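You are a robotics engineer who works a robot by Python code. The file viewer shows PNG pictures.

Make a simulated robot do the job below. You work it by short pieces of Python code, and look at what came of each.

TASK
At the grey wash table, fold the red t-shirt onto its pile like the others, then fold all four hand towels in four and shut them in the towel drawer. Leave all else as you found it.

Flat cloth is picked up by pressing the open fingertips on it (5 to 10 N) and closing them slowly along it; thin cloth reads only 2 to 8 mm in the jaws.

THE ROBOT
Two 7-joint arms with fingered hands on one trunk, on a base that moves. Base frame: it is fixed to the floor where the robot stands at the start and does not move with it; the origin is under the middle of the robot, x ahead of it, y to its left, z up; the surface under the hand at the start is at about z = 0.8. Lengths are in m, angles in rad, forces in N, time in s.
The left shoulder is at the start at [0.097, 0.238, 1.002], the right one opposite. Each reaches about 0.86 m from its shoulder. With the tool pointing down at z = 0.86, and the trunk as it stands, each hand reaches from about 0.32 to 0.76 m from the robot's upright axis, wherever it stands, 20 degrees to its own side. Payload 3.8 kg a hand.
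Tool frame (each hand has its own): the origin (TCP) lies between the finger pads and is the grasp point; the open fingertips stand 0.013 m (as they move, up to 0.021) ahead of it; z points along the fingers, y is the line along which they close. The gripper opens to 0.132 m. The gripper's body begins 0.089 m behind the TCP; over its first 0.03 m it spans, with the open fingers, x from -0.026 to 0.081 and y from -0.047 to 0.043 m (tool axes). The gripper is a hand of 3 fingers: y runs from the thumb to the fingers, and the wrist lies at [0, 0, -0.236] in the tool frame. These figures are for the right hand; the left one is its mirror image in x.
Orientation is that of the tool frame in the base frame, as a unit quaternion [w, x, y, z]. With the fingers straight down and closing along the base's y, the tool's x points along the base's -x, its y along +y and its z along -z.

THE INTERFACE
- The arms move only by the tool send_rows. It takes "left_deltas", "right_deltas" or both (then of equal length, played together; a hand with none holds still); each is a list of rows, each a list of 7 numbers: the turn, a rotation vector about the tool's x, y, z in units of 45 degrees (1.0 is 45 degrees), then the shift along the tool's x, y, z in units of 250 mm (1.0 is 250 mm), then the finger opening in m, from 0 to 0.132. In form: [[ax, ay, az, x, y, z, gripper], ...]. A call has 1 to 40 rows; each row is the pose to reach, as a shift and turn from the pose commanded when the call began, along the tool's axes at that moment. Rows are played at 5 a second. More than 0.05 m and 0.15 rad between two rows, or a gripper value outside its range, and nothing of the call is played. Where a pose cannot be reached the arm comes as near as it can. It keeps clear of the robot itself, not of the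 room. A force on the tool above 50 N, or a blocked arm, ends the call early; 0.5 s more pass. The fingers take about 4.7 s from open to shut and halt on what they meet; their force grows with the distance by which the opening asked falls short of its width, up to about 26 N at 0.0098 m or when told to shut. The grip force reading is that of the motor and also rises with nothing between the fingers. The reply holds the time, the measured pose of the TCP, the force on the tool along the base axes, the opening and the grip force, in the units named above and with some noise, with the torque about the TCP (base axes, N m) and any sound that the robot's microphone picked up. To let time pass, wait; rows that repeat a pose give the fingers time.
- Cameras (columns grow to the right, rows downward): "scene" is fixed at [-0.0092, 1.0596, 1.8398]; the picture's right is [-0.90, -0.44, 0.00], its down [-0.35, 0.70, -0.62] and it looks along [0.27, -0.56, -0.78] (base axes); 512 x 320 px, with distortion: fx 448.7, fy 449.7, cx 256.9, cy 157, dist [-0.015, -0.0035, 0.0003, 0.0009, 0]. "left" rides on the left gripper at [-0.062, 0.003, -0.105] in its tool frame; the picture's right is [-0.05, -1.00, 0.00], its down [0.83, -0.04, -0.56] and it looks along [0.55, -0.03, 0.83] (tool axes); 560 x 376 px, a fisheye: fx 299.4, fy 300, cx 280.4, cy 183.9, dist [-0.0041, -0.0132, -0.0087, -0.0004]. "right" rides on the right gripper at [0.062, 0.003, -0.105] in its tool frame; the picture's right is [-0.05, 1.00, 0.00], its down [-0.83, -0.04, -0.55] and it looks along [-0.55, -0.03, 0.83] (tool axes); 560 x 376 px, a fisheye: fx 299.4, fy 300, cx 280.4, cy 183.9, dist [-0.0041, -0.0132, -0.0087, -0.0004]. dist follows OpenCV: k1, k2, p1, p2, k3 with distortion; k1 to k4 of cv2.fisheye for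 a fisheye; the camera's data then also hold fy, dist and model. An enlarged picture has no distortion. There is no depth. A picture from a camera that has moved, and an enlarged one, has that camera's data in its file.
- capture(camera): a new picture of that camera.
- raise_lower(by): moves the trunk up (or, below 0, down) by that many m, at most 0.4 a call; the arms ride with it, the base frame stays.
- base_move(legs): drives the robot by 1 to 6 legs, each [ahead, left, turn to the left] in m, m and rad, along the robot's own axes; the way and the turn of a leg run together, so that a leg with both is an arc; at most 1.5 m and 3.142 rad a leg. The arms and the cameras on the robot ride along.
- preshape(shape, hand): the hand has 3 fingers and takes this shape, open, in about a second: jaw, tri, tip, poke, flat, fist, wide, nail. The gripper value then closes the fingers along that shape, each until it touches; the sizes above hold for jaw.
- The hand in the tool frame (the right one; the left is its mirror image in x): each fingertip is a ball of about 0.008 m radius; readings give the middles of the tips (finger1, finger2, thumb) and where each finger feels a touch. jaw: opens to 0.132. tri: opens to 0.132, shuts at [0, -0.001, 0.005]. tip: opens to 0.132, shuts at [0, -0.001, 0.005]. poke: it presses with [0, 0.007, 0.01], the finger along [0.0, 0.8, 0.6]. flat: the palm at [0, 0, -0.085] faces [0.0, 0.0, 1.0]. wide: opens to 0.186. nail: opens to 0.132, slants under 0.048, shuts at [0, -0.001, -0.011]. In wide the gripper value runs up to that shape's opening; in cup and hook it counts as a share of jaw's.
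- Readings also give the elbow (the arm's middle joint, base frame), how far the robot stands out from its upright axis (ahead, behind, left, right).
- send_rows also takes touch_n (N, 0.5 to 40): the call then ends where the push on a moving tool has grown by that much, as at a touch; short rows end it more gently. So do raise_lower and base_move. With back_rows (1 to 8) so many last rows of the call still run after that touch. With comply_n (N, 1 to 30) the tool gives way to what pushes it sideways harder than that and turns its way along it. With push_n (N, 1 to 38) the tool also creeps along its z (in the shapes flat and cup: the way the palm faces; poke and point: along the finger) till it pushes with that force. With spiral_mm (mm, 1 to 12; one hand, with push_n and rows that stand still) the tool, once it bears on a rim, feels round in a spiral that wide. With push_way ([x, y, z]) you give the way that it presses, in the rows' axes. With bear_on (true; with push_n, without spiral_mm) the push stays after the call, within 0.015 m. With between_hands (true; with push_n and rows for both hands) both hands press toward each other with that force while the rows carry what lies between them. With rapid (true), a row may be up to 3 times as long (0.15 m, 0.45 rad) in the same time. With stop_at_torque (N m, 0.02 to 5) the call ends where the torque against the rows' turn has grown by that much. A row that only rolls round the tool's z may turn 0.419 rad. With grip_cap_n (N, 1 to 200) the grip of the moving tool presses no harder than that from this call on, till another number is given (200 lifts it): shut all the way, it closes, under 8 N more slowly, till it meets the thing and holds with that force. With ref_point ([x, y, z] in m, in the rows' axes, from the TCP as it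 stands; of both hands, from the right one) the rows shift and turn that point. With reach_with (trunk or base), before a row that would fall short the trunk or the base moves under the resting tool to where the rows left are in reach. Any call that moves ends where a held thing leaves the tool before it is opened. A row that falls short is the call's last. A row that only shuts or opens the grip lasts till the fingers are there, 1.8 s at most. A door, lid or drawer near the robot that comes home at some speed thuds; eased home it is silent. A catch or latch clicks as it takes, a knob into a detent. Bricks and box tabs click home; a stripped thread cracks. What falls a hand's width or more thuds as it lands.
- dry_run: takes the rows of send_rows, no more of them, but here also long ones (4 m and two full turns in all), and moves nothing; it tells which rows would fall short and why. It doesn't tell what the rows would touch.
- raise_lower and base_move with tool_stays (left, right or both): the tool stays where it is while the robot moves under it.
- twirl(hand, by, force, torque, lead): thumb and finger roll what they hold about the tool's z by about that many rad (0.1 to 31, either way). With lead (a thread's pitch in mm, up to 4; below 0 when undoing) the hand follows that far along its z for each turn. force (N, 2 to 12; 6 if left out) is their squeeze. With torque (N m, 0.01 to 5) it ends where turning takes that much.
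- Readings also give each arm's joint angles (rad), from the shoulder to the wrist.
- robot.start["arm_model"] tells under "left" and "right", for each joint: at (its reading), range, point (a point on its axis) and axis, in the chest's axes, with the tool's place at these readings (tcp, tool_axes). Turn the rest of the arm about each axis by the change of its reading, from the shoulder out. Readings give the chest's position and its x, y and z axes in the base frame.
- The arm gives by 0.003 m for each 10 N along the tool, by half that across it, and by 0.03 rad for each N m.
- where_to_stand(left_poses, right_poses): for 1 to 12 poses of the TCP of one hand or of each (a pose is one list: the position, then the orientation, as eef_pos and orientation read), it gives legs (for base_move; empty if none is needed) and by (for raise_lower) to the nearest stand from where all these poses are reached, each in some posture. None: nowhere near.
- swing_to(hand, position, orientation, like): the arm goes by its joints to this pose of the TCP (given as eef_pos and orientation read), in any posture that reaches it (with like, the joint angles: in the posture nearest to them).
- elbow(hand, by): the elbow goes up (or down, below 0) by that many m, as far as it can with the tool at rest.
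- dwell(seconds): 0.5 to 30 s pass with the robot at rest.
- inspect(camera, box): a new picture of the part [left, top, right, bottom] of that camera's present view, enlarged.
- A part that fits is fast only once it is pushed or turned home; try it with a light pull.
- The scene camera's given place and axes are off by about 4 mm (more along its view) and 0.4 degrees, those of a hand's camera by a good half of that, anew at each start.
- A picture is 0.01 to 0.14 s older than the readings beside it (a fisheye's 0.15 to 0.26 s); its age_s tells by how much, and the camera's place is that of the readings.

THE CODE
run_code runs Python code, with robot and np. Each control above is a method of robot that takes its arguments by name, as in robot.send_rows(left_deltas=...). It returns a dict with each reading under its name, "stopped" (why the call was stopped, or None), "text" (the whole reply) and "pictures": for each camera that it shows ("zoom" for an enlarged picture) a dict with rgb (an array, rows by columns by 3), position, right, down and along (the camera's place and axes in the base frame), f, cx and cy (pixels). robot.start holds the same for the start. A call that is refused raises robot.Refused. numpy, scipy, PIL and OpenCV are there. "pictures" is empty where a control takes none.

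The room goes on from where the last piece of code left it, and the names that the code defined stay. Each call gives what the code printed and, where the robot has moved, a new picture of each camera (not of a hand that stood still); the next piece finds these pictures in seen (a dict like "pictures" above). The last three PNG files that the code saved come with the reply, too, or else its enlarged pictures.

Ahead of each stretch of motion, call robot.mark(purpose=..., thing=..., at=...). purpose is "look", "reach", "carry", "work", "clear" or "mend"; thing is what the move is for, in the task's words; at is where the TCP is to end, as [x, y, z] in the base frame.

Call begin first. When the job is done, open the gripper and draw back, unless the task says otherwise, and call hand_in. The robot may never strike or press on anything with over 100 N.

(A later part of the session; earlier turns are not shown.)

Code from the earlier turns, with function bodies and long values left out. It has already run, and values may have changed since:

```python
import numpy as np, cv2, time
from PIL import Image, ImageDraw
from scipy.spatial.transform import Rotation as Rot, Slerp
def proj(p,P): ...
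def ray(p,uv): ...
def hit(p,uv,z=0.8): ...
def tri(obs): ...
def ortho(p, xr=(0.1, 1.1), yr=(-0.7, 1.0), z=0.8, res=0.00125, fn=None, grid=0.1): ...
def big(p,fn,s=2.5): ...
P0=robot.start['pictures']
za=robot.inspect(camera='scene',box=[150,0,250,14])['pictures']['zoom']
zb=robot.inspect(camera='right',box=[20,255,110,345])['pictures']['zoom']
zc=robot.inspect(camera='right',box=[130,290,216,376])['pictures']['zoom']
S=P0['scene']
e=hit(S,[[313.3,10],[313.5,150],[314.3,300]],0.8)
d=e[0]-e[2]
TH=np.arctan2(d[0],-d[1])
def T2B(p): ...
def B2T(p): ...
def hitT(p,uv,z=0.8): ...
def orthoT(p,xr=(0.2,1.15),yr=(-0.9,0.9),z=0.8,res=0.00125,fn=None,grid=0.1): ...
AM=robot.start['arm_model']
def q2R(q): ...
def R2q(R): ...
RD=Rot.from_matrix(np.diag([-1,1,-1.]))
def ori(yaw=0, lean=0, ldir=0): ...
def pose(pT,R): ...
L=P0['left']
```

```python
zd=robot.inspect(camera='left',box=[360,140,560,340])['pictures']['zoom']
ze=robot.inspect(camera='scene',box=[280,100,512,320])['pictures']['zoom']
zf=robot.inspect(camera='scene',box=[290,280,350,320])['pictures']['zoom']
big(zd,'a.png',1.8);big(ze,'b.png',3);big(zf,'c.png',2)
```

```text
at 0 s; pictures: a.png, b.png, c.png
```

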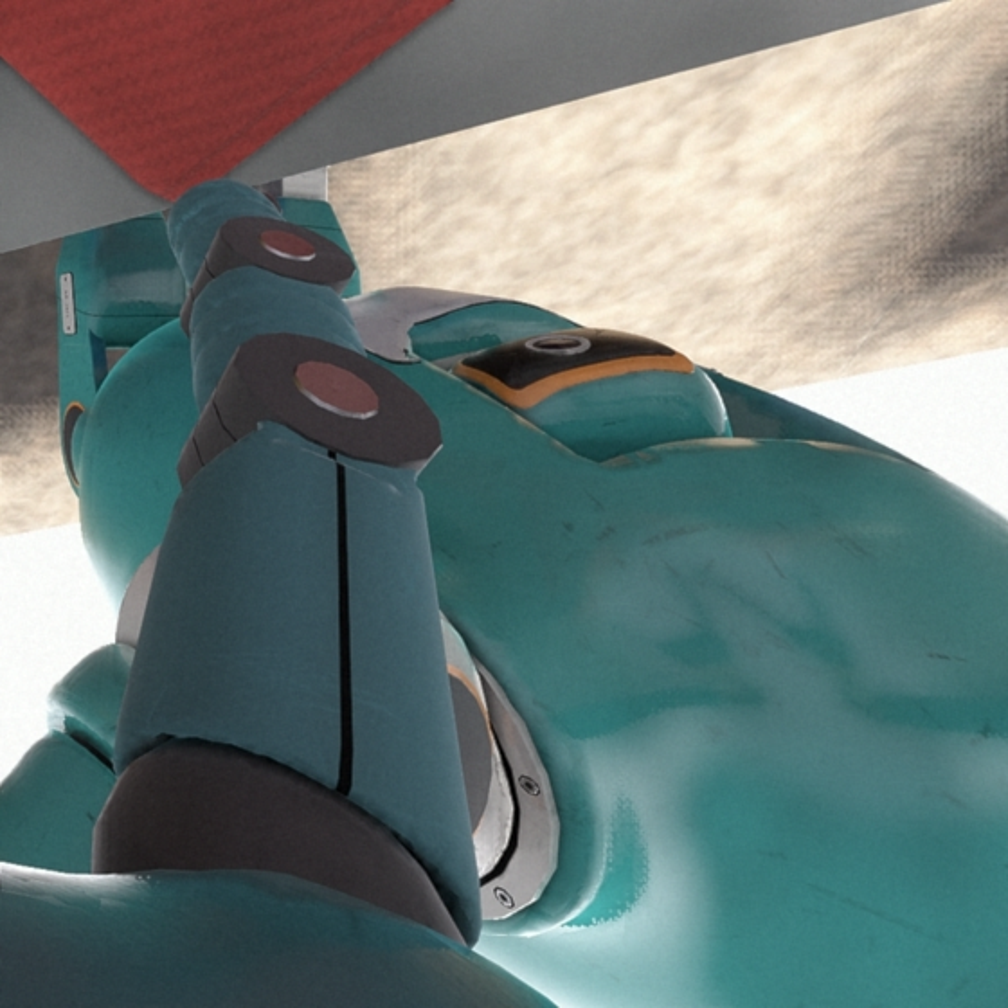

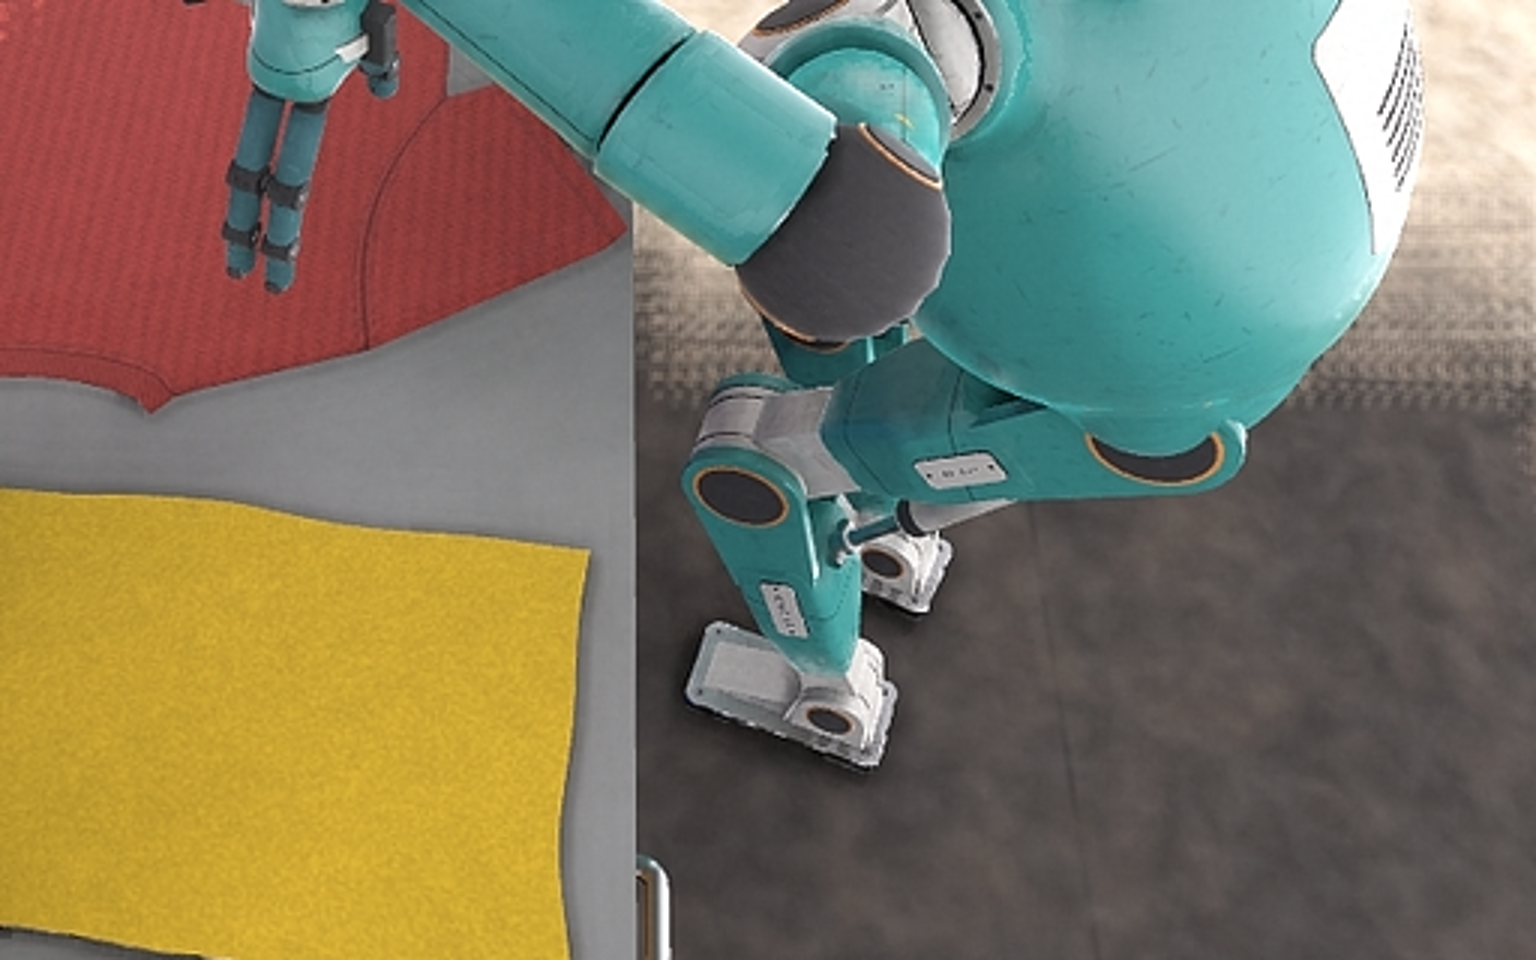

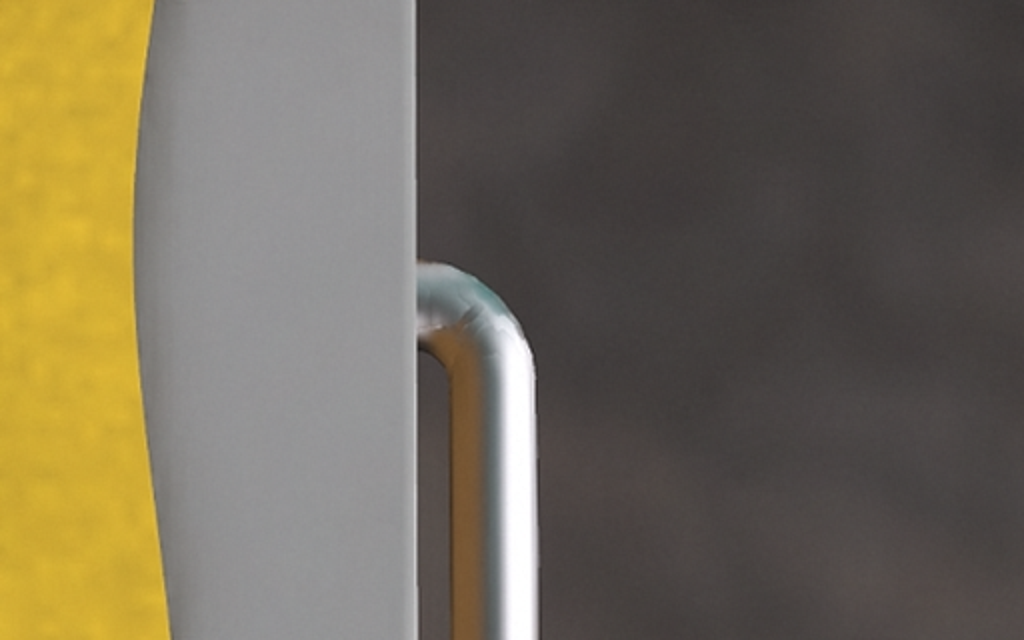

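```python
def hity(p,uv,y):
    d=ray(p,uv);t=(y-p['position'][1])/d[:,1];return p['position']+d*t[:,None]
print('foot',hit(ze,np.array([[687,700],[712,628],[875,770],[897,690]])/3,0.02))
for y in (0.16,0.2):
    print(y,'knee,front of knee,hip,ankle',hity(ze,np.array([[740,495],[683,480],[1155,450],[828,720]])/3,y))
print('hip tri',tri([(ze,np.array([1155,450])/3),(zd,np.array([72,445])/1.8)]))
print('plate tri',tri([(ze,np.array([960,470])/3),(zd,np.array([67,302])/1.8)]))
print('chest cam',hity(zd,np.array([[560,345],[380,292],[580,330]])/1.8,0.0))
print('chest cam',hity(S,np.array([[1052,275],[1057,250]])/3,0.0))
r=robot.dry_run(right_deltas=[[0,0,0,-1.6,0,0.6,0.05]]);print(r)
```

```text
foot [[ 0.1026  0.1501  0.02  ]
 [ 0.1081  0.0634  0.02  ]
 [-0.0895  0.1382  0.02  ]
 [-0.0837  0.0461  0.02  ]]
0.16 knee,front of knee,hip,ankle [[ 0.1038  0.16    0.4282]
 [ 0.1533  0.16    0.4166]
 [-0.1646  0.16    0.6838]
 [-0.0302  0.16    0.1193]]
0.2 knee,front of knee,hip,ankle [[ 0.0988  0.2     0.491 ]
 [ 0.1461  0.2     0.4799]
 [-0.1577  0.2     0.7352]
 [-0.0293  0.2     0.1958]]
hip tri (array([-0.1684,  0.1381,  0.6541]), [np.float64(0.0009164448702462389), np.float64(0.0009164448702462775)])
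plate tri (array([-0.0512,  0.1423,  0.5524]), [np.float64(0.0003335402694567129), np.float64(0.00033354026945678643)])
chest cam [[ 0.1552 -0.      0.8447]
 [ 0.1076 -0.      0.7325]
 [ 0.1687  0.      0.8471]]
chest cam [[0.1847 0.     0.8647]
 [0.1852 0.     0.8993]]
{'stopped': None, 'text': 'right hand would fall short: row 1 (row 1: the arm is stretched; short by 0.238 m and 0.0 rad; no clear posture reaches the last pose from here; it does with the base 0.3 m ahead and 0.0 to the left; with reach_with the robot looks for a place from which the rows are in reach)\nright fingertips at the last pose, as now bent (base frame): [[0.872, 0.076, 0.822], [0.896, 0.076, 0.822], [0.883, -0.073, 0.823]]', 'right hand would fall short': 'row 1 (row 1: the arm is stretched; short by 0.238 m and 0.0 rad; no clear posture reaches the last pose from here; it does with the base 0.3 m ahead and 0.0 to the left; with reach_with the robot looks for a place from which the rows are in reach)', 'right fingertips at the last pose, as now bent (base frame)': [[0.872, 0.076, 0.822], [0.896, 0.076, 0.822], [0.883, -0.073, 0.823]], 'pictures': {}}
at 0 s; pictures: scene
```

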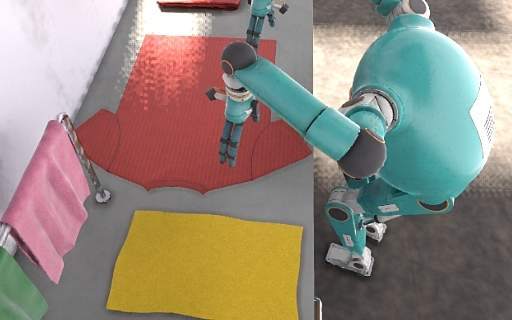

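```python
ST={'r':robot.start}
def upd(r):
    if 'left_eef_pos' in r: ST['r']=r
    return r
def cur(h):
    r=ST['r'];return B2T(np.array(r[h+'_eef_pos'])),q2R(r[h+'_orientation']),r[h+'_gripper_width']
def baseT():
    b=ST['r']['robot x, y, heading'];return np.r_[B2T(np.array(b[:2])),b[2]-TH]
def show(r=None,hs=('left','right')):
    r=r or ST['r']
    print('t',r['time_s'],'stopped',r['stopped'],'base',baseT(),'chest',B2T(np.array(r['chest position'])),'bow',round(np.degrees(np.arcsin(-r['chest axes'][0][2])),1))
    for h in hs:
        R=q2R(r[h+'_orientation'])
        print(h,B2T(np.array(r[h+'_eef_pos'])),'z',B2T(R.apply([0,0,1])).round(2),'y',B2T(R.apply([0,1,0])).round(2),'F',B2T(np.array(r[h+'_contact_force'])).round(1),'w',r[h+'_gripper_width'],'g',r[h+'_grasp_force'],'q',r[h+'_joint angles'],'el',B2T(np.array(r[h+'_elbow'])).round(2))
    known=('time_s','eef_pos','orientation','contact_force','torque','gripper_width','grasp_force','shape','joint angles','elbow','trunk travel','robot x','stands out','chest','fingertips')
    for l in r['text'].split('\n'):
        if not any(k in l.split(':')[0] for k in known): print('  >>',l)
def leg_to(u,v,hd=0.0,frm=None):
    b=baseT() if frm is None else frm
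    dth=hd-b[2];d=np.array([u,v])-b[:2];a=-(b[2]+dth/2)
    k=1 if abs(dth)<1e-4 else (dth/2)/np.sin(dth/2)
    return [float(k*(np.cos(a)*d[0]-np.sin(a)*d[1])),float(k*(np.sin(a)*d[0]+np.cos(a)*d[1])),float(dth)]
def mark(p,t,atT): robot.mark(purpose=p,thing=t,at=[float(x) for x in T2B(np.array(atT,float))])
mark('reach','red t-shirt',[0.432,-0.357,0.815])
lg=leg_to(0.02,-0.16);print(lg)
r=upd(robot.base_move(legs=[lg]));show()
```

```text
[0.05201879426925264, -0.15430961560701212, 0.37756501901433215]
t 2.1 stopped None base [ 0.0244 -0.1574  0.0024] chest [ 0.0766 -0.159   1.0095] bow 32.0
left [0.3539 0.2831 1.0257] z [ 0.   -0.01 -1.  ] y [ 0.    1.   -0.01] F [0.2 0.  0. ] w 0.1319 g 0.0 q [1.433, 2.374, -0.539, 1.913, -0.866, 1.772, -1.29] el [0.07 0.34 1.18]
right [ 0.5071 -0.1543  0.9793] z [-0.01 -0.   -1.  ] y [ 0.  1. -0.] F [0.2 0.7 0.2] w 0.1319 g 0.1 q [2.536, 0.771, -1.401, 1.51, 2.026, -1.696, -0.251] el [ 0.41 -0.43  1.17]
at 2 s; pictures: scene, right, left
```

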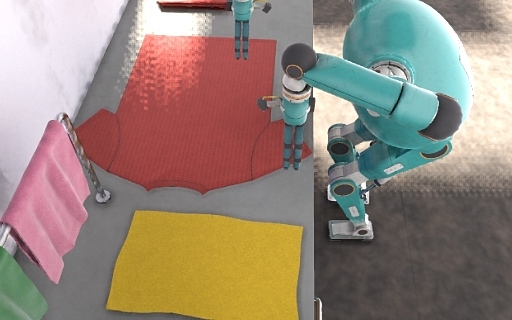

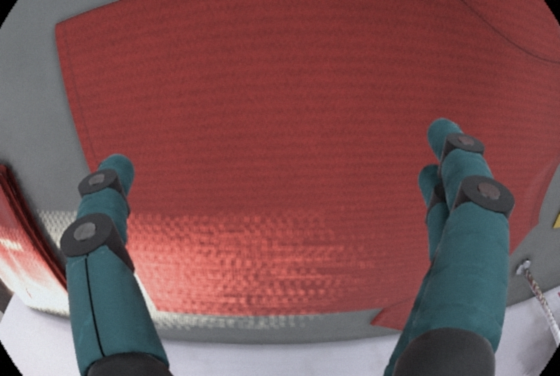

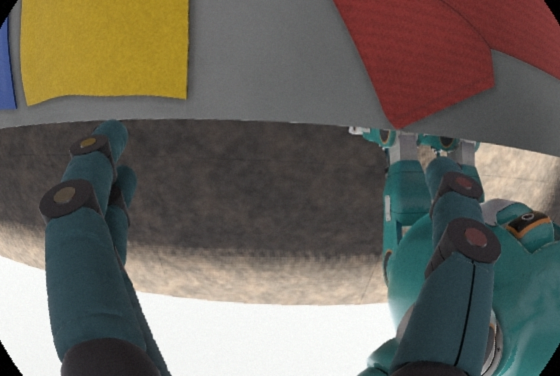

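```python
from scipy.interpolate import CubicSpline, PchipInterpolator
CMD={}
def cmd(h):
    p,R,g=cur(h)
    if h in CMD:
        c=CMD[h]
        if np.linalg.norm(c[0]-p)<0.003 and (c[1].inv()*R).magnitude()<0.02: return c
        return (p,R,c[2])
    return (p,R,min(g,0.132))
def ease(t,a=0.25):
    t=np.asarray(t,float);vm=1/(1-a)
    return np.where(t<a,vm*t*t/(2*a),np.where(t>1-a,1-vm*(1-t)**2/(2*a),vm*(t-a/2)))
def curve(h,wps,knots=None,start=None):
    # wps: list of (posT,R,g); None keeps the former value
    W=[start or cmd(h)]
    for w in wps: W.append(tuple(W[-1][i] if w[i] is None else (np.array(w[i],float) if i==0 else w[i]) for i in range(3)))
    P=np.array([w[0] for w in W])
    if knots is None:
        d=np.array([max(np.linalg.norm(P[i+1]-P[i]),0.3*(W[i][1].inv()*W[i+1][1]).magnitude(),1e-4) for i in range(len(W)-1)])
        k=np.r_[0,np.cumsum(d)]/d.sum()
    else: k=np.r_[0,knots]
    k[-1]=1
    sp=PchipInterpolator(k,P);sl=Slerp(k,Rot.concatenate([w[1] for w in W]));G=[w[2] for w in W]
    return lambda s:(sp(s),sl(float(np.clip(s,0,1))),float(np.interp(s,k,G)))
def mkrows(h,seq):
    p0,R0,_=cmd(h);rows=[]
    for p,R,g in seq:
        rv=(R0.inv()*R).as_rotvec()/(np.pi/4);d=R0.inv().apply(T2B(np.array(p)-p0))/0.25
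        rows.append([float(x) for x in np.r_[rv,d,np.clip(g,0,0.132)]])
    return rows
def sample(fs,step=0.04,rstep=0.13,nmin=2,a=0.25):
    for n in range(nmin,200):
        s=ease(np.arange(n+1)/n,a) if a else np.arange(n+1)/n
        seqs={h:[f(x) for x in s] for h,f in fs.items()};ok=True
        for q in seqs.values():
            for i in range(n):
                if np.linalg.norm(q[i+1][0]-q[i][0])>step or (q[i][1].inv()*q[i+1][1]).magnitude()>rstep: ok=False;break
        if ok: return {h:q[1:] for h,q in seqs.items()}
def dry(seqs):
    n=len(next(iter(seqs.values())));idx=range(n) if n<=40 else np.linspace(0,n-1,40).round().astype(int)
    r=robot.dry_run(**{h+'_deltas':mkrows(h,[q[i] for i in idx]) for h,q in seqs.items()})
    t='\n'.join(l for l in r['text'].split('\n') if 'fingertips' not in l);return t
def send(seqs,quiet=False,**kw):
    n=len(next(iter(seqs.values())))
    parts=int(np.ceil(n/40));b=np.linspace(0,n,parts+1).round().astype(int)
    for i in range(parts):
        sub={h:q[b[i]:b[i+1]] for h,q in seqs.items()}
        r=upd(robot.send_rows(**{h+'_deltas':mkrows(h,q) for h,q in sub.items()},**kw))
        for h,q in sub.items():
            CMD[h]=q[-1]
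            if r['stopped'] or 'push_n' in kw: c=cur(h);CMD[h]=(c[0],c[1],q[-1][2])
        if r['stopped']: break
    if not quiet: show(r,tuple(seqs))
    return r
def plan(step=0.04,nmin=2,knots=None,a=0.25,rstep=0.13,**hw):
    return sample({h:curve(h,w,knots) for h,w in hw.items()},step=step,nmin=nmin,a=a,rstep=rstep)
R0=ori()
sq=plan(left=[([0.328,0.10,0.86],R0,0.05)],right=[([0.434,-0.356,0.86],R0,0.05)],nmin=14)
print(len(sq['left']),dry(sq))
# whole fold, as a test only
t=plan(left=[([0.328,0.10,0.82],R0,0.05),([0.52,0.08,0.95],ori(0,10),0),([0.712,0.08,0.825],ori(0,20),0)],right=[([0.434,-0.356,0.82],R0,0.05),([0.52,-0.34,0.88],R0,0),([0.61,-0.34,0.825],R0,0)])
print(dry(t))
```

```text
14 every row is in reach
left hand would fall short: row 10, 11, 12, 13, 14, 15, 27, 28, 29, 30, 31, 32, 33 (row 10: joint 2, 4 at its end (1 is at the shoulder); short by 0.01 m and 0.0 rad; another posture of the arm reaches the last pose; with reach_with the robot looks for a place from which the rows are in reach)
at 2 s; pictures: scene
```

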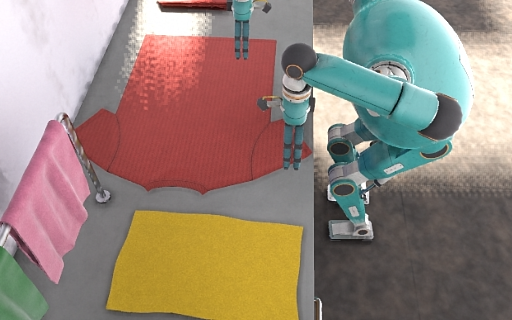

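```python
from scipy.optimize import least_squares
def fk(h,q,full=False):
    m=AM[h];R=np.eye(3);t=np.zeros(3);pts=[]
    for i in range(7):
        p=np.array(m['point'][i]);a=np.array(m['axis'][i]);a=a/np.linalg.norm(a)
        pts.append(R@p+t)
        Ri=cv2.Rodrigues(a*(q[i]-m['at'][i]))[0]
        t=R@(p-Ri@p)+t;R=R@Ri
    out=(R@np.array(m['tcp'])+t,R@np.array(m['tool_axes']).T)
    return out+(np.array(pts),) if full else out
def chest_now():
    r=ST['r'];return np.array(r['chest position']),np.array(r['chest axes']).T
def chest_at(u,v,hd=0,z=1.009,bow=32,x=0.054):
    Rz=Rot.from_rotvec([0,0,TH+hd]);return T2B([u,v,0.])+Rz.apply([x,0,z]),(Rz*Rot.from_rotvec([0,np.radians(bow),0])).as_matrix()
def ik(h,pT,R,q0,ch=None,wm=0.004):
    c,A=ch or chest_now();p=A.T@(T2B(pT)-c);Rm=A.T@R.as_matrix();rg=np.array(AM[h]['range']);mid=rg.mean(1);hw=(rg[:,1]-rg[:,0])/2
    q0=np.clip(q0,rg[:,0]+0.031,rg[:,1]-0.031)
    def f(q):
        a,b=fk(h,q);return np.r_[a-p,0.3*Rot.from_matrix(b@Rm.T).as_rotvec(),wm*((q-mid)/hw)**5,0.002*(q-q0)]
    s=least_squares(f,q0,bounds=(rg[:,0]+0.03,rg[:,1]-0.03),max_nfev=60)
    return s.x,np.linalg.norm(s.fun[:6]),B2T(A@fk(h,s.x,True)[2][3]+c)
for h in ('left','right'):
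    c,A=chest_now();a,b=fk(h,ST['r'][h+'_joint angles']);print(A@a+c,ST['r'][h+'_eef_pos'],np.abs(A@b-cur(h)[1].as_matrix()).max())
def chk(h,poses,ch=None,q=None):
    q=np.array(ST['r'][h+'_joint angles']) if q is None else np.array(q)
    for p,R in poses:
        q,e,el=ik(h,np.array(p,float),R,q,ch);print(h,np.array(p).round(3),'e%.4f'%e,q.round(2),'el',el.round(2))
    return q
chk('left',[([0.328,0.10,0.86],R0),([0.328,0.10,0.815],R0),([0.36,0.09,0.88],R0),([0.52,0.08,0.95],ori(0,10)),([0.712,0.08,0.825],ori(0,20)),([0.712,0.08,0.825],ori(0,30))])
for l in (20,25,30,35):
    t=plan(left=[([0.328,0.10,0.82],R0,0.05),([0.38,0.09,0.89],R0,0),([0.52,0.08,0.95],ori(0,10),0),([0.712,0.08,0.825],ori(0,l),0)])
    print(l,len(t['left']),dry(t))
```

```text
[0.2225 0.3949 1.0262] [0.223, 0.3945, 1.0257] 0.0023969673650102354
[0.5279 0.0457 0.9793] [0.5281, 0.0456, 0.9793] 0.0015836381576883052
left [0.328 0.1   0.86 ] e0.0015 [-0.08  2.01  0.97  2.48 -1.13  1.45 -0.38] el [0.19 0.37 1.12]
left [0.328 0.1   0.815] e0.0076 [-0.79  2.03  1.46  2.48 -1.34  1.39 -0.35] el [0.21 0.37 1.1 ]
left [0.36 0.09 0.88] e0.0001 [-0.49  2.09  1.39  2.35 -1.14  1.5  -0.4 ] el [0.22 0.35 1.12]
left [0.52 0.08 0.95] e0.0001 [-0.42  2.35  1.33  1.81 -1.2   1.5  -0.66] el [0.27 0.3  1.16]
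left [0.712 0.08  0.825] e0.0409 [-0.99  2.54  1.57  1.43 -1.59  1.1  -0.84] el [0.34 0.27 1.08]
left [0.712 0.08  0.825] e0.0181 [-1.01  2.54  1.56  1.5  -1.77  1.01 -0.69] el [0.34 0.27 1.07]
20 33 left hand would fall short: row 10, 11, 12, 13, 14, 27, 28, 29, 30, 31, 32, 33 (row 10: joint 2, 4 at its end (1 is at the shoulder); short by 0.022 m and 0.0 rad; another posture of the arm reaches the last pose; with reach_with the robot looks for a place from which the rows are in reach)
25 33 left hand would fall short: row 10, 11, 12, 13, 14, 28, 29, 30, 31, 32, 33 (row 10: joint 2, 4 at its end (1 is at the shoulder); short by 0.022 m and 0.0 rad; another posture of the arm reaches the last pose; with reach_with the robot looks for a place from which the rows are in reach)
30 33 left hand would fall short: row 10, 11, 12, 13, 14, 30, 31, 32, 33 (row 10: joint 2, 4 at its end (1 is at the shoulder); short by 0.022 m and 0.0 rad; another posture of the arm reaches the last pose; with reach_with the robot looks for a place from which the rows are in reach)
35 33 left hand would fall short: row 10, 11, 12, 13, 14 (row 10: joint 2, 4 at its end (1 is at the shoulder); short by 0.022 m and 0.0 rad; another posture of the arm reaches the last pose; with reach_with the robot looks for a place from which the rows are in reach)
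at 2 s; pictures: scene
```

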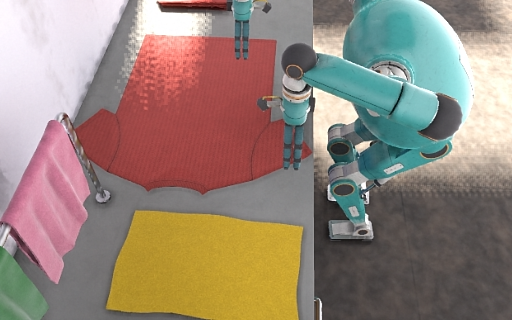

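```python
def sols(h,p,R,ch=None,n=25,seed=0):
    rg=np.array(AM[h]['range']);rs=np.random.RandomState(seed);out=[]
    for i in range(n):
        q,e,el=ik(h,np.array(p,float),R,rs.uniform(rg[:,0],rg[:,1]),ch)
        q,e,el=ik(h,np.array(p,float),R,q,ch)
        if e<0.002 and all(np.abs(q-o[0]).max()>0.5 for o in out): out.append((q,e,el))
    for o in out: print(o[0].round(2),'el',o[2].round(2))
    return out
t0=time.time()
print('left yaw0');s1=sols('left',[0.328,0.10,0.86],R0)
print('left yaw0 far');s2=sols('left',[0.712,0.08,0.825],ori(0,22))
print(time.time()-t0)
chk('right',[([0.434,-0.356,0.86],R0),([0.434,-0.356,0.815],R0),([0.52,-0.34,0.88],R0),([0.61,-0.34,0.825],R0)])
```

```text
left yaw0
[-0.27  2.    1.15  2.48 -1.15  1.46 -0.37] el [0.2  0.37 1.12]
[-0.24  2.    1.12  2.48  1.99 -1.46  2.77] el [0.2  0.37 1.12]
left yaw0 far
[ 1.87  1.13 -1.09  1.46 -1.84  1.39 -0.8 ] el [0.39 0.26 1.01]
[ 1.99  1.16 -1.29  1.47  1.39 -1.3   2.36] el [0.39 0.26 1.04]
[ 1.67  1.   -0.71  1.45  1.08 -1.6   2.26] el [0.39 0.25 0.96]
[ 2.25 -0.21  1.71  1.47 -1.25 -1.42  0.79] el [ 0.39 -0.11  1.01]
[ 2.2   1.18 -1.62  1.47 -1.61  1.14 -0.76] el [0.38 0.26 1.08]
[ 2.03 -0.21  1.36  1.47  2.1   1.62 -2.26] el [ 0.4  -0.09  0.95]
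9.925884246826172
right [ 0.434 -0.356  0.86 ] e0.0001 [ 2.29  1.46 -1.47  2.25  1.87 -1.49 -0.3 ] el [ 0.32 -0.63  1.11]
right [ 0.434 -0.356  0.815] e0.0000 [ 2.19  1.44 -1.5   2.28  1.76 -1.41 -0.27] el [ 0.33 -0.63  1.09]
right [ 0.52 -0.34  0.88] e0.0000 [ 2.32  1.29 -1.5   1.89  1.88 -1.54 -0.47] el [ 0.36 -0.59  1.12]
right [ 0.61  -0.34   0.825] e0.0000 [ 2.22  1.1  -1.56  1.52  1.81 -1.46 -0.69] el [ 0.4  -0.55  1.09]
at 2 s; pictures: none, as the robot has not moved
```

```python
mark('reach','red t-shirt',[0.33,0.10,0.86])
r=upd(robot.raise_lower(by=0.1));CMD.clear();show()
print(r['trunk travel left (down, up)'])
print('left yaw0');s1=sols('left',[0.328,0.10,0.83],R0,n=15)
print('left yaw0 far');s2=sols('left',[0.712,0.08,0.825],ori(0,33),n=10)
chk('right',[([0.434,-0.356,0.86],R0),([0.434,-0.356,0.815],R0),([0.52,-0.34,0.88],R0),([0.61,-0.34,0.825],R0)])
```

```text
t 3.9 stopped None base [ 0.0245 -0.1579  0.0024] chest [ 0.0538 -0.1599  1.1098] bow 22.7
left [0.3538 0.282  1.1248] z [-0.   -0.01 -1.  ] y [ 0.    1.   -0.01] F [-0.  -0.3  0.2] w 0.1319 g 0.0 q [1.218, 2.197, -0.433, 1.864, -0.937, 1.822, -1.223] el [0.08 0.36 1.27]
right [ 0.5074 -0.1551  1.078 ] z [-0.  0. -1.] y [0. 1. 0.] F [0.1 0.4 0.3] w 0.1319 g 0.0 q [2.077, 0.588, -0.913, 1.41, 1.682, -2.007, -0.234] el [ 0.42 -0.41  1.19]
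[-0.408, 0.073]
left yaw0
[-0.66  2.29  0.77  2.44 -1.58  0.95 -0.28] el [0.23 0.32 1.24]
left yaw0 far
[ 1.48  1.03 -1.11  1.5  -2.18  1.09 -0.66] el [0.35 0.27 1.06]
[ 1.44  1.01 -1.03  1.5   0.94 -1.12  2.46] el [0.35 0.27 1.04]
[ 1.1   0.57 -0.22  1.49  0.46 -1.5   2.  ] el [0.33 0.19 0.91]
[ 1.26 -0.12  0.69  1.49 -0.35 -1.54  1.23] el [ 0.33 -0.01  0.9 ]
right [ 0.434 -0.356  0.86 ] e0.0000 [ 1.62  1.28 -1.2   2.19  1.56 -1.48 -0.29] el [ 0.32 -0.63  1.12]
right [ 0.434 -0.356  0.815] e0.0000 [ 1.6   1.26 -1.33  2.17  1.46 -1.38 -0.28] el [ 0.33 -0.63  1.11]
right [ 0.52 -0.34  0.88] e0.0000 [ 1.84  1.15 -1.38  1.84  1.65 -1.45 -0.48] el [ 0.36 -0.59  1.15]
right [ 0.61  -0.34   0.825] e0.0000 [ 1.81  0.94 -1.46  1.38  1.64 -1.37 -0.74] el [ 0.39 -0.54  1.12]
at 4 s; pictures: scene, right, left
```

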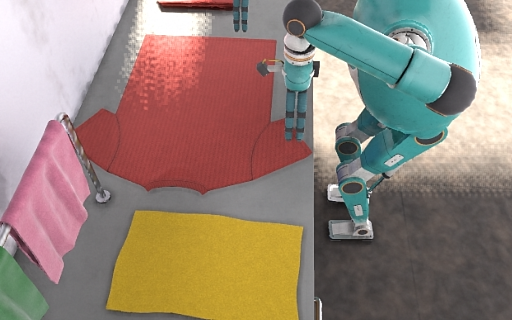

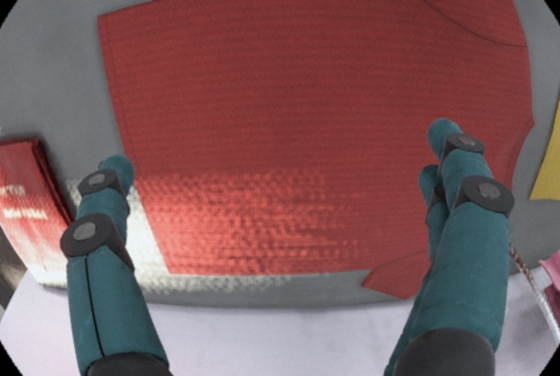

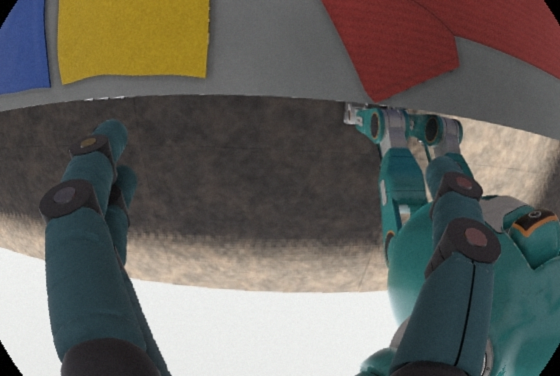

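```python
for seed in ([1.2,1.4,-1.0,2.4,-1.7,1.3,-0.3],[0.6,1.6,-0.3,2.4,-1.7,1.3,-0.3]):
  q=chk('left',[([0.335,0.095,0.86],R0),([0.335,0.095,0.815],R0),([0.38,0.09,0.89],R0),([0.52,0.08,0.95],ori(0,10)),([0.705,0.08,0.825],ori(0,32))],q=seed)
zp=robot.inspect(camera='right',box=[0,130,110,290])['pictures']['zoom']
big(zp,'a.png',1.8)
orthoT(seen['right'],xr=(0.3,1.1),yr=(-1.0,0.4),z=0.8,fn='b.png',res=0.001)
```

```text
left [0.335 0.095 0.86 ] e0.0077 [ 0.8   1.17 -0.25  2.48 -1.68  1.96 -0.32] el [0.23 0.35 0.99]
left [0.335 0.095 0.815] e0.0026 [ 0.71  1.18 -0.36  2.48 -1.85  1.84 -0.36] el [0.21 0.36 0.98]
left [0.38 0.09 0.89] e0.0001 [ 1.21  1.43 -0.66  2.38 -1.53  1.67 -0.33] el [0.25 0.36 1.1 ]
left [0.52 0.08 0.95] e0.0000 [ 1.66  1.35 -1.    2.   -1.58  1.59 -0.53] el [0.31 0.32 1.15]
left [0.705 0.08  0.825] e0.0000 [ 1.55  1.07 -1.23  1.53 -2.12  1.05 -0.61] el [0.36 0.27 1.08]
left [0.335 0.095 0.86 ] e0.0077 [ 0.8   1.16 -0.25  2.48 -1.68  1.97 -0.32] el [0.23 0.35 0.99]
left [0.335 0.095 0.815] e0.0026 [ 0.71  1.18 -0.36  2.48 -1.85  1.84 -0.36] el [0.21 0.36 0.98]
left [0.38 0.09 0.89] e0.0001 [ 1.21  1.43 -0.66  2.38 -1.53  1.67 -0.33] el [0.25 0.36 1.1 ]
left [0.52 0.08 0.95] e0.0000 [ 1.66  1.35 -1.    2.   -1.58  1.59 -0.53] el [0.31 0.32 1.15]
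left [0.705 0.08  0.825] e0.0000 [ 1.55  1.07 -1.23  1.53 -2.12  1.05 -0.61] el [0.36 0.27 1.08]
at 4 s; pictures: a.png, b.png
```

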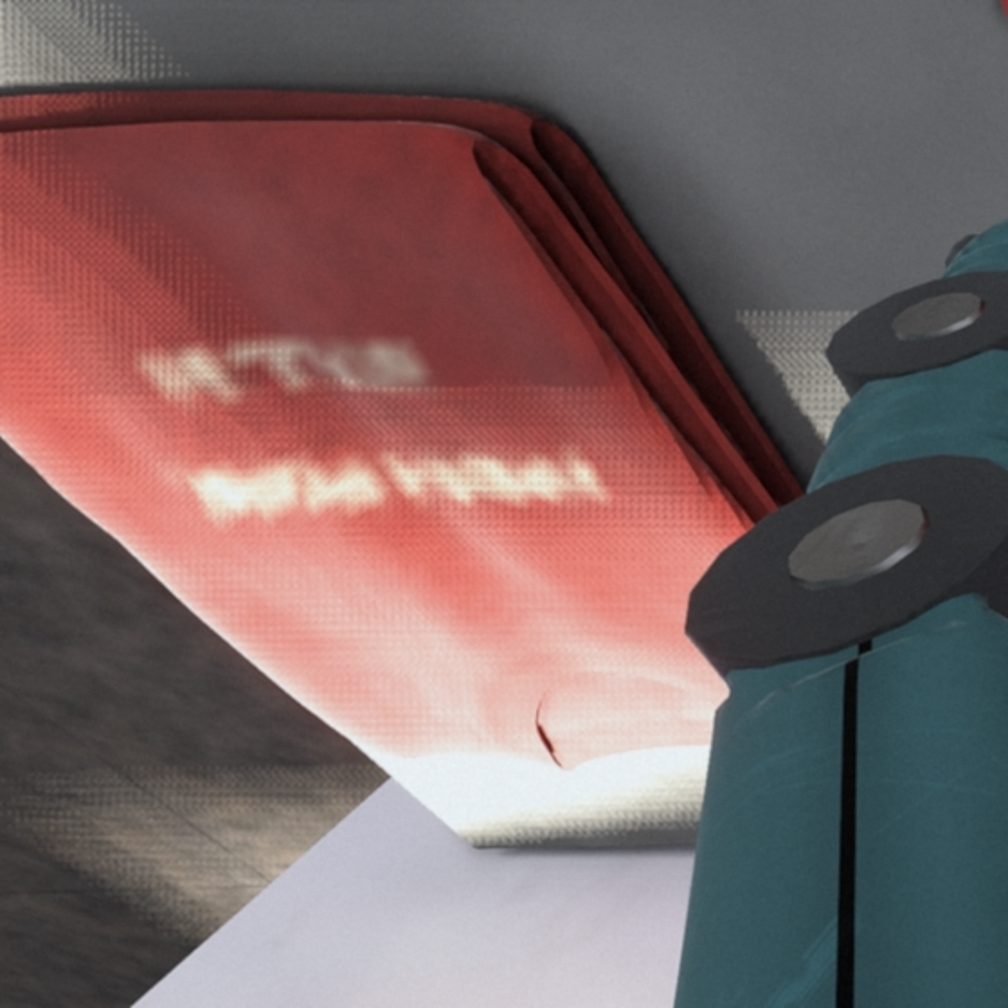

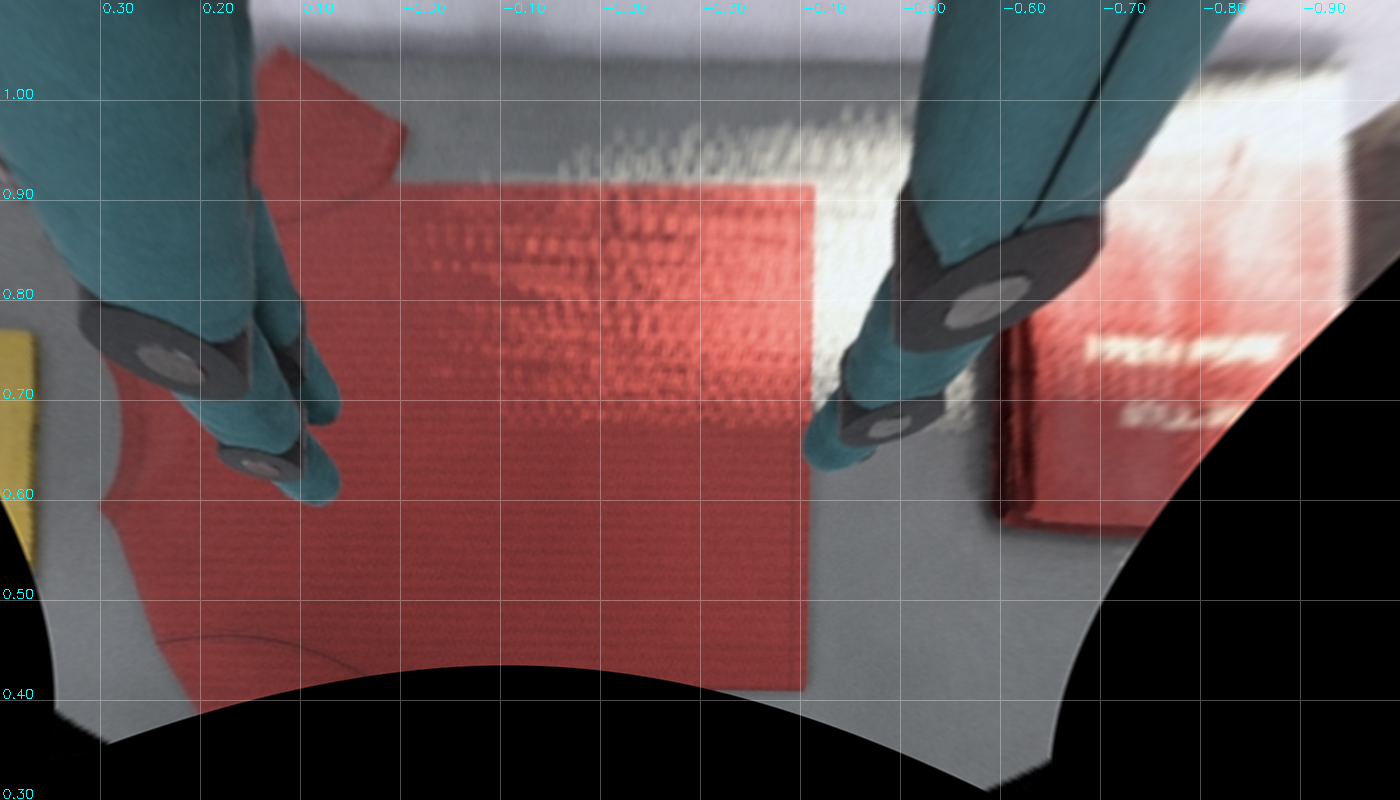

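```python
RL=ori(25,-8,25)
q=chk('left',[([0.335,0.10,0.92],RL),([0.33,0.097,0.86],RL),([0.33,0.097,0.815],RL)],q=[1.1,1.4,-0.6,2.35,-1.6,1.7,-0.3])
q0,e,el=ik('left',np.array([0.335,0.11,0.92]),RL,np.array([1.1,1.4,-0.6,2.35,-1.6,1.7,-0.3]))
mark('reach','red t-shirt',[0.33,0.097,0.85])
ps=pose([0.335,0.11,0.92],RL)
r=upd(robot.swing_to(hand='left',position=ps[:3],orientation=ps[3:],like=[float(x) for x in q0]));CMD.clear();show()
sq=plan(left=[([0.33,0.097,0.85],RL,0.05)],right=[([0.434,-0.356,0.85],R0,0.05)],nmin=15)
print(dry(sq))
```

```text
left [0.335 0.1   0.92 ] e0.0001 [ 1.23  1.6  -0.63  2.41 -1.26  1.6   0.03] el [0.22 0.38 1.14]
left [0.33  0.097 0.86 ] e0.0002 [ 1.1   1.55 -0.72  2.44 -1.46  1.51  0.05] el [0.22 0.38 1.11]
left [0.33  0.097 0.815] e0.0001 [ 1.02  1.49 -0.79  2.42 -1.61  1.46  0.04] el [0.22 0.37 1.09]
t 6.0 stopped None base [ 0.0245 -0.1579  0.0024] chest [ 0.0529 -0.16    1.1107] bow 22.5
left [0.3347 0.1093 0.9195] z [-0.12 -0.05 -0.99] y [-0.42  0.91  0.  ] F [ 0.2 -0.3  0.3] w 0.1319 g 0.0 q [1.176, 1.632, -0.597, 2.409, -1.264, 1.592, -0.003] el [0.21 0.38 1.14]
right [ 0.507  -0.1551  1.08  ] z [-0.01  0.   -1.  ] y [0. 1. 0.] F [0.1 0.6 0. ] w 0.1319 g 0.1 q [2.077, 0.586, -0.913, 1.407, 1.684, -2.007, -0.236] el [ 0.42 -0.41  1.19]
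every row is in reach
at 6 s; pictures: scene, left
```

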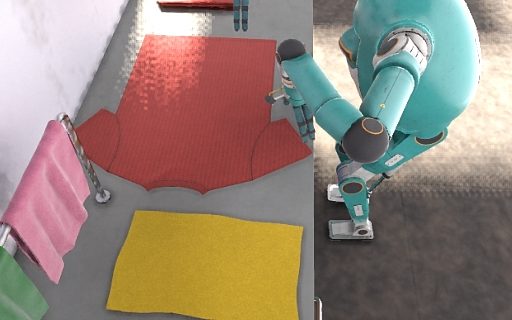

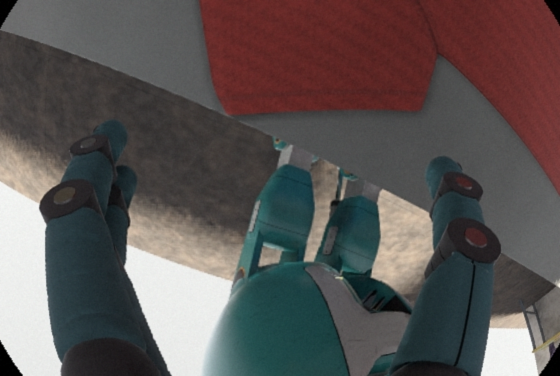

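```python
print(hitT(seen['left'],[[228,116],[423,110],[439,55]]))
r=send(sq)
print(r['left_fingertips'],r['right_fingertips'])
def tips(h,r=None):
    r=r or ST['r'];return B2T(np.array(r[h+'_eef_pos'])+q2R(r[h+'_orientation']).apply(np.array(r[h+'_fingertips'])))
print(tips('left'),tips('right'))
pl=r['pictures']['left'];pr=r['pictures']['right']
orthoT(pl,xr=(0.2,0.45),yr=(-0.1,0.3),res=0.0005,fn='a.png',grid=0.02)
orthoT(pr,xr=(0.35,0.6),yr=(-0.55,-0.15),res=0.0005,fn='b.png',grid=0.02)
```

```text
[[ 0.2795  0.1287  0.8   ]
 [ 0.3663 -0.0114  0.8   ]
 [ 0.4127  0.0097  0.8   ]]
t 9.4 stopped None base [ 0.0245 -0.1579  0.0024] chest [ 0.0535 -0.1599  1.1099] bow 22.7
left [0.3307 0.0972 0.8504] z [-0.13 -0.06 -0.99] y [-0.42  0.91 -0.  ] F [ 0.2 -0.1  0.1] w 0.0482 g 0.0 q [1.061, 1.527, -0.7, 2.435, -1.491, 1.51, 0.045] el [0.22 0.38 1.1 ]
right [ 0.4345 -0.3576  0.8505] z [-0.   -0.01 -1.  ] y [ 0.    1.   -0.01] F [-0.3  0.4  0. ] w 0.0488 g 0.1 q [1.609, 1.278, -1.216, 2.183, 1.532, -1.471, -0.29] el [ 0.32 -0.63  1.12]
  >> left joints allow a turn about the tool's z of: [2.967, -2.967]
  >> right joints allow a turn about the tool's z of: [3.316, -2.618]
[[-0.0116, 0.0316, 0.0056], [0.0123, 0.0319, 0.005], [0.0003, -0.0315, 0.0037]] [[0.0124, 0.0317, 0.0051], [-0.0122, 0.0321, 0.0048], [-0.0002, -0.0333, 0.004]]
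[[0.327  0.1303 0.8431]
 [0.3055 0.1206 0.8471]
 [0.3432 0.0682 0.8469]] [[ 0.4221 -0.3259  0.8452]
 [ 0.4467 -0.3256  0.8455]
 [ 0.4346 -0.3909  0.8467]]
Traceback (most recent call last):
  File "code16", line 8, in <module>
    pl=r['pictures']['left'];pr=r['pictures']['right']
       ~~~~~~~~~~~~~^^^^^^^^
KeyError: 'left'
at 9 s; pictures: scene, right, left
```

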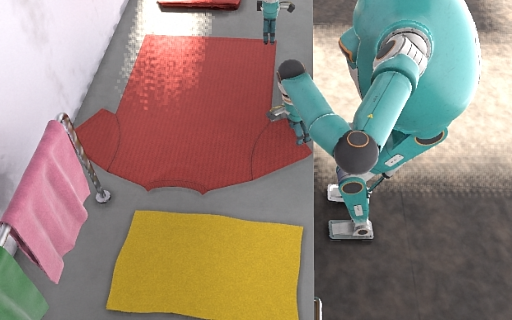

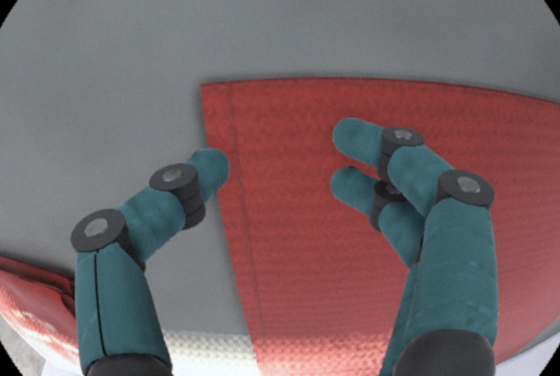

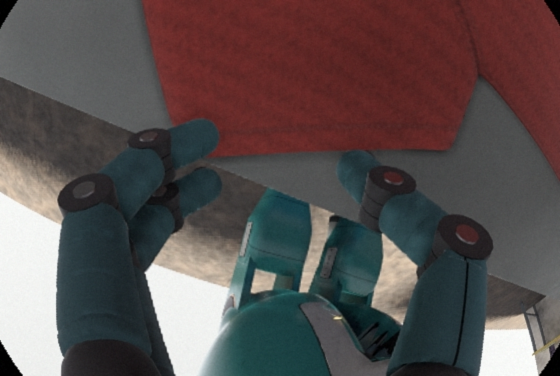

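```python
def cap(c): return robot.capture(camera=c)['pictures'][c]
def under(h,p=None,z=0.802,fn=None,half=(0.1,0.14),res=0.0005):
    p=p or cap(h);c=cur(h)[0];xr=(c[0]-half[0],c[0]+half[0]);yr=(c[1]-half[1],c[1]+half[1])
    o=orthoT(p,xr=xr,yr=yr,z=z,res=res,grid=0.02)
    for t in tips(h): cv2.circle(o,(int((yr[1]-t[1])/res),int((xr[1]-t[0])/res)),int(0.008/res),(0,255,0),1)
    if fn: Image.fromarray(o).save(fn)
    return o
def under2(fn='a.png',**k): Image.fromarray(np.hstack([under('left',**k)[:399],under('right',**k)[:399]])).save(fn)
under2()
print(hitT(seen['right'],[[201,85]],0.802),hitT(seen['left'],[[451,150],[479,76]],0.802))
print(tri([(seen['right'],[201,85]),(P0['right'],[94,134])]))
```

```text
[[ 0.4101 -0.3993  0.802 ]] [[ 0.3642 -0.0121  0.802 ]
 [ 0.4129  0.0103  0.802 ]]
(array([ 0.5273, -0.2171,  0.8061]), [np.float64(0.0005990072438178056), np.float64(0.0005990072438176222)])
at 9 s; pictures: a.png
```

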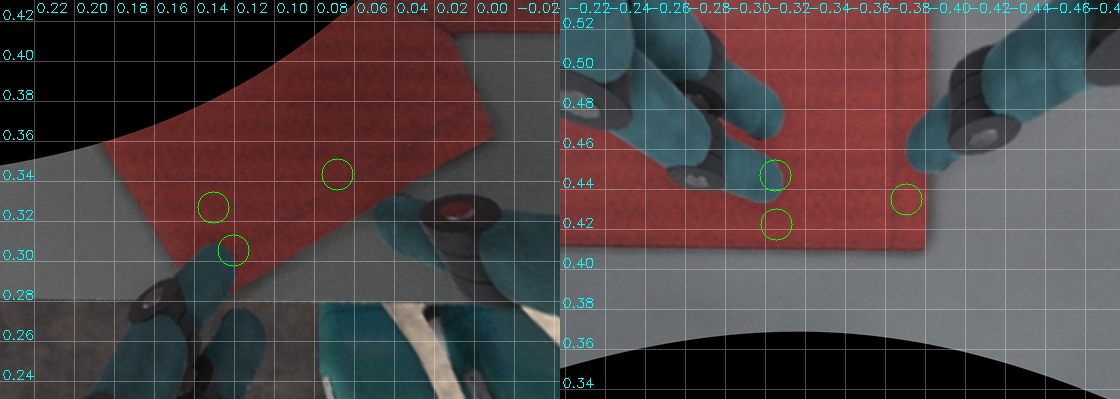

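```python
mark('reach','red t-shirt',[0.434,-0.356,0.815])
sq=plan(left=[([0.329,0.096,0.821],RL,0.05)],right=[([0.432,-0.355,0.821],R0,0.05)],nmin=4)
r=send(sq,touch_n=4)
def hold(hs,n,g=None): return {h:[(cmd(h)[0],cmd(h)[1],cmd(h)[2] if g is None else g)]*n for h in hs}
r=send(hold(('left','right'),4),push_n=7)
print(tips('left'),tips('right'))
print(r['text'])
```

```text
t 10.9 stopped None base [ 0.0245 -0.1579  0.0024] chest [ 0.0536 -0.16    1.1099] bow 22.7
left [0.3289 0.0958 0.8215] z [-0.13 -0.06 -0.99] y [-0.42  0.91 -0.  ] F [0.1 0.1 0. ] w 0.0505 g 0.1 q [1.007, 1.487, -0.745, 2.424, -1.59, 1.48, 0.045] el [0.22 0.38 1.08]
right [ 0.4323 -0.3567  0.8209] z [-0.   -0.01 -1.  ] y [ 0.    1.   -0.01] F [-0.1  0.4  0.1] w 0.05 g 0.0 q [1.553, 1.25, -1.246, 2.175, 1.457, -1.433, -0.279] el [ 0.32 -0.63  1.1 ]
  >> left joints allow a turn about the tool's z of: [2.967, -2.967]
  >> right joints allow a turn about the tool's z of: [3.316, -2.618]
t 12.1 stopped None base [ 0.0245 -0.1579  0.0024] chest [ 0.0525 -0.1601  1.11  ] bow 22.6
left [0.3281 0.0958 0.8162] z [-0.13 -0.06 -0.99] y [-0.42  0.91  0.  ] F [0.6 1.2 8.4] w 0.0508 g 0.1 q [1.0, 1.475, -0.756, 2.423, -1.614, 1.484, 0.052] el [0.22 0.37 1.08]
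right [ 0.4328 -0.356   0.8148] z [ 0. -0. -1.] y [ 0.  1. -0.] F [-0.6 -0.3  9.3] w 0.0507 g 0.0 q [1.539, 1.243, -1.251, 2.169, 1.438, -1.422, -0.279] el [ 0.32 -0.63  1.1 ]
  >> left_mean force: [0.47, 0.45, 2.89]
  >> right_mean force: [-0.16, 0.13, 3.09]
  >> left joints allow a turn about the tool's z of: [2.967, -2.967]
  >> right joints allow a turn about the tool's z of: [3.316, -2.618]
[[0.3238 0.1305 0.8092]
 [0.3026 0.1202 0.8125]
 [0.3431 0.065  0.8122]] [[ 0.4213 -0.3237  0.8096]
 [ 0.4449 -0.3237  0.8102]
 [ 0.4327 -0.39    0.8112]]
time_s: 12.1
left_eef_pos: [0.2688, 0.2111, 0.8162]
left_orientation: [-0.064, -0.397, 0.915, -0.027]
left_contact_force: [0.1, 1.3, 8.4]
left_mean force: [0.47, 0.45, 2.89]
left_torque: [0.29, 0.17, -0.03]
left_gripper_width: 0.0508
left_grasp_force: 0.1
left_shape: jaw
left_fingertips: [[-0.0117, 0.0332, 0.0055], [0.0121, 0.0329, 0.0055], [-0.0011, -0.0343, 0.0038]]
left_joint angles: [1.0, 1.475, -0.756, 2.423, -1.614, 1.484, 0.052]
left_elbow: [0.068, 0.4311, 1.0799]
right_eef_pos: [0.5342, -0.1692, 0.8148]
right_orientation: [0.002, -0.189, 0.982, -0.001]
right_contact_force: [-0.4, -0.5, 9.3]
right_mean force: [-0.16, 0.13, 3.09]
right_torque: [-0.02, 0.01, -0.01]
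right_gripper_width: 0.0507
right_grasp_force: 0.0
right_shape: jaw
right_fingertips: [[0.0115, 0.0323, 0.0051], [-0.0121, 0.0323, 0.0046], [0.0, -0.034, 0.0037]]
right_joint angles: [1.539, 1.243, -1.251, 2.169, 1.438, -1.422, -0.279]
right_elbow: [0.5341, -0.4637, 1.0991]
left joints allow a turn about the tool's z of: [2.967, -2.967]
right joints allow a turn about the tool's z of: [3.316, -2.618]
trunk travel left (down, up): [-0.408, 0.073]
robot x, y, heading: [0.0815, -0.1374, 0.384]
stands out: [0.46, 0.28, 0.6, 0.54]
chest position: [0.1083, -0.129, 1.11]
chest axes: [[0.8563, 0.3449, -0.3845], [-0.3736, 0.9276, 0.0], [0.3566, 0.1436, 0.9231]]
at 12 s; pictures: scene, right, left
```

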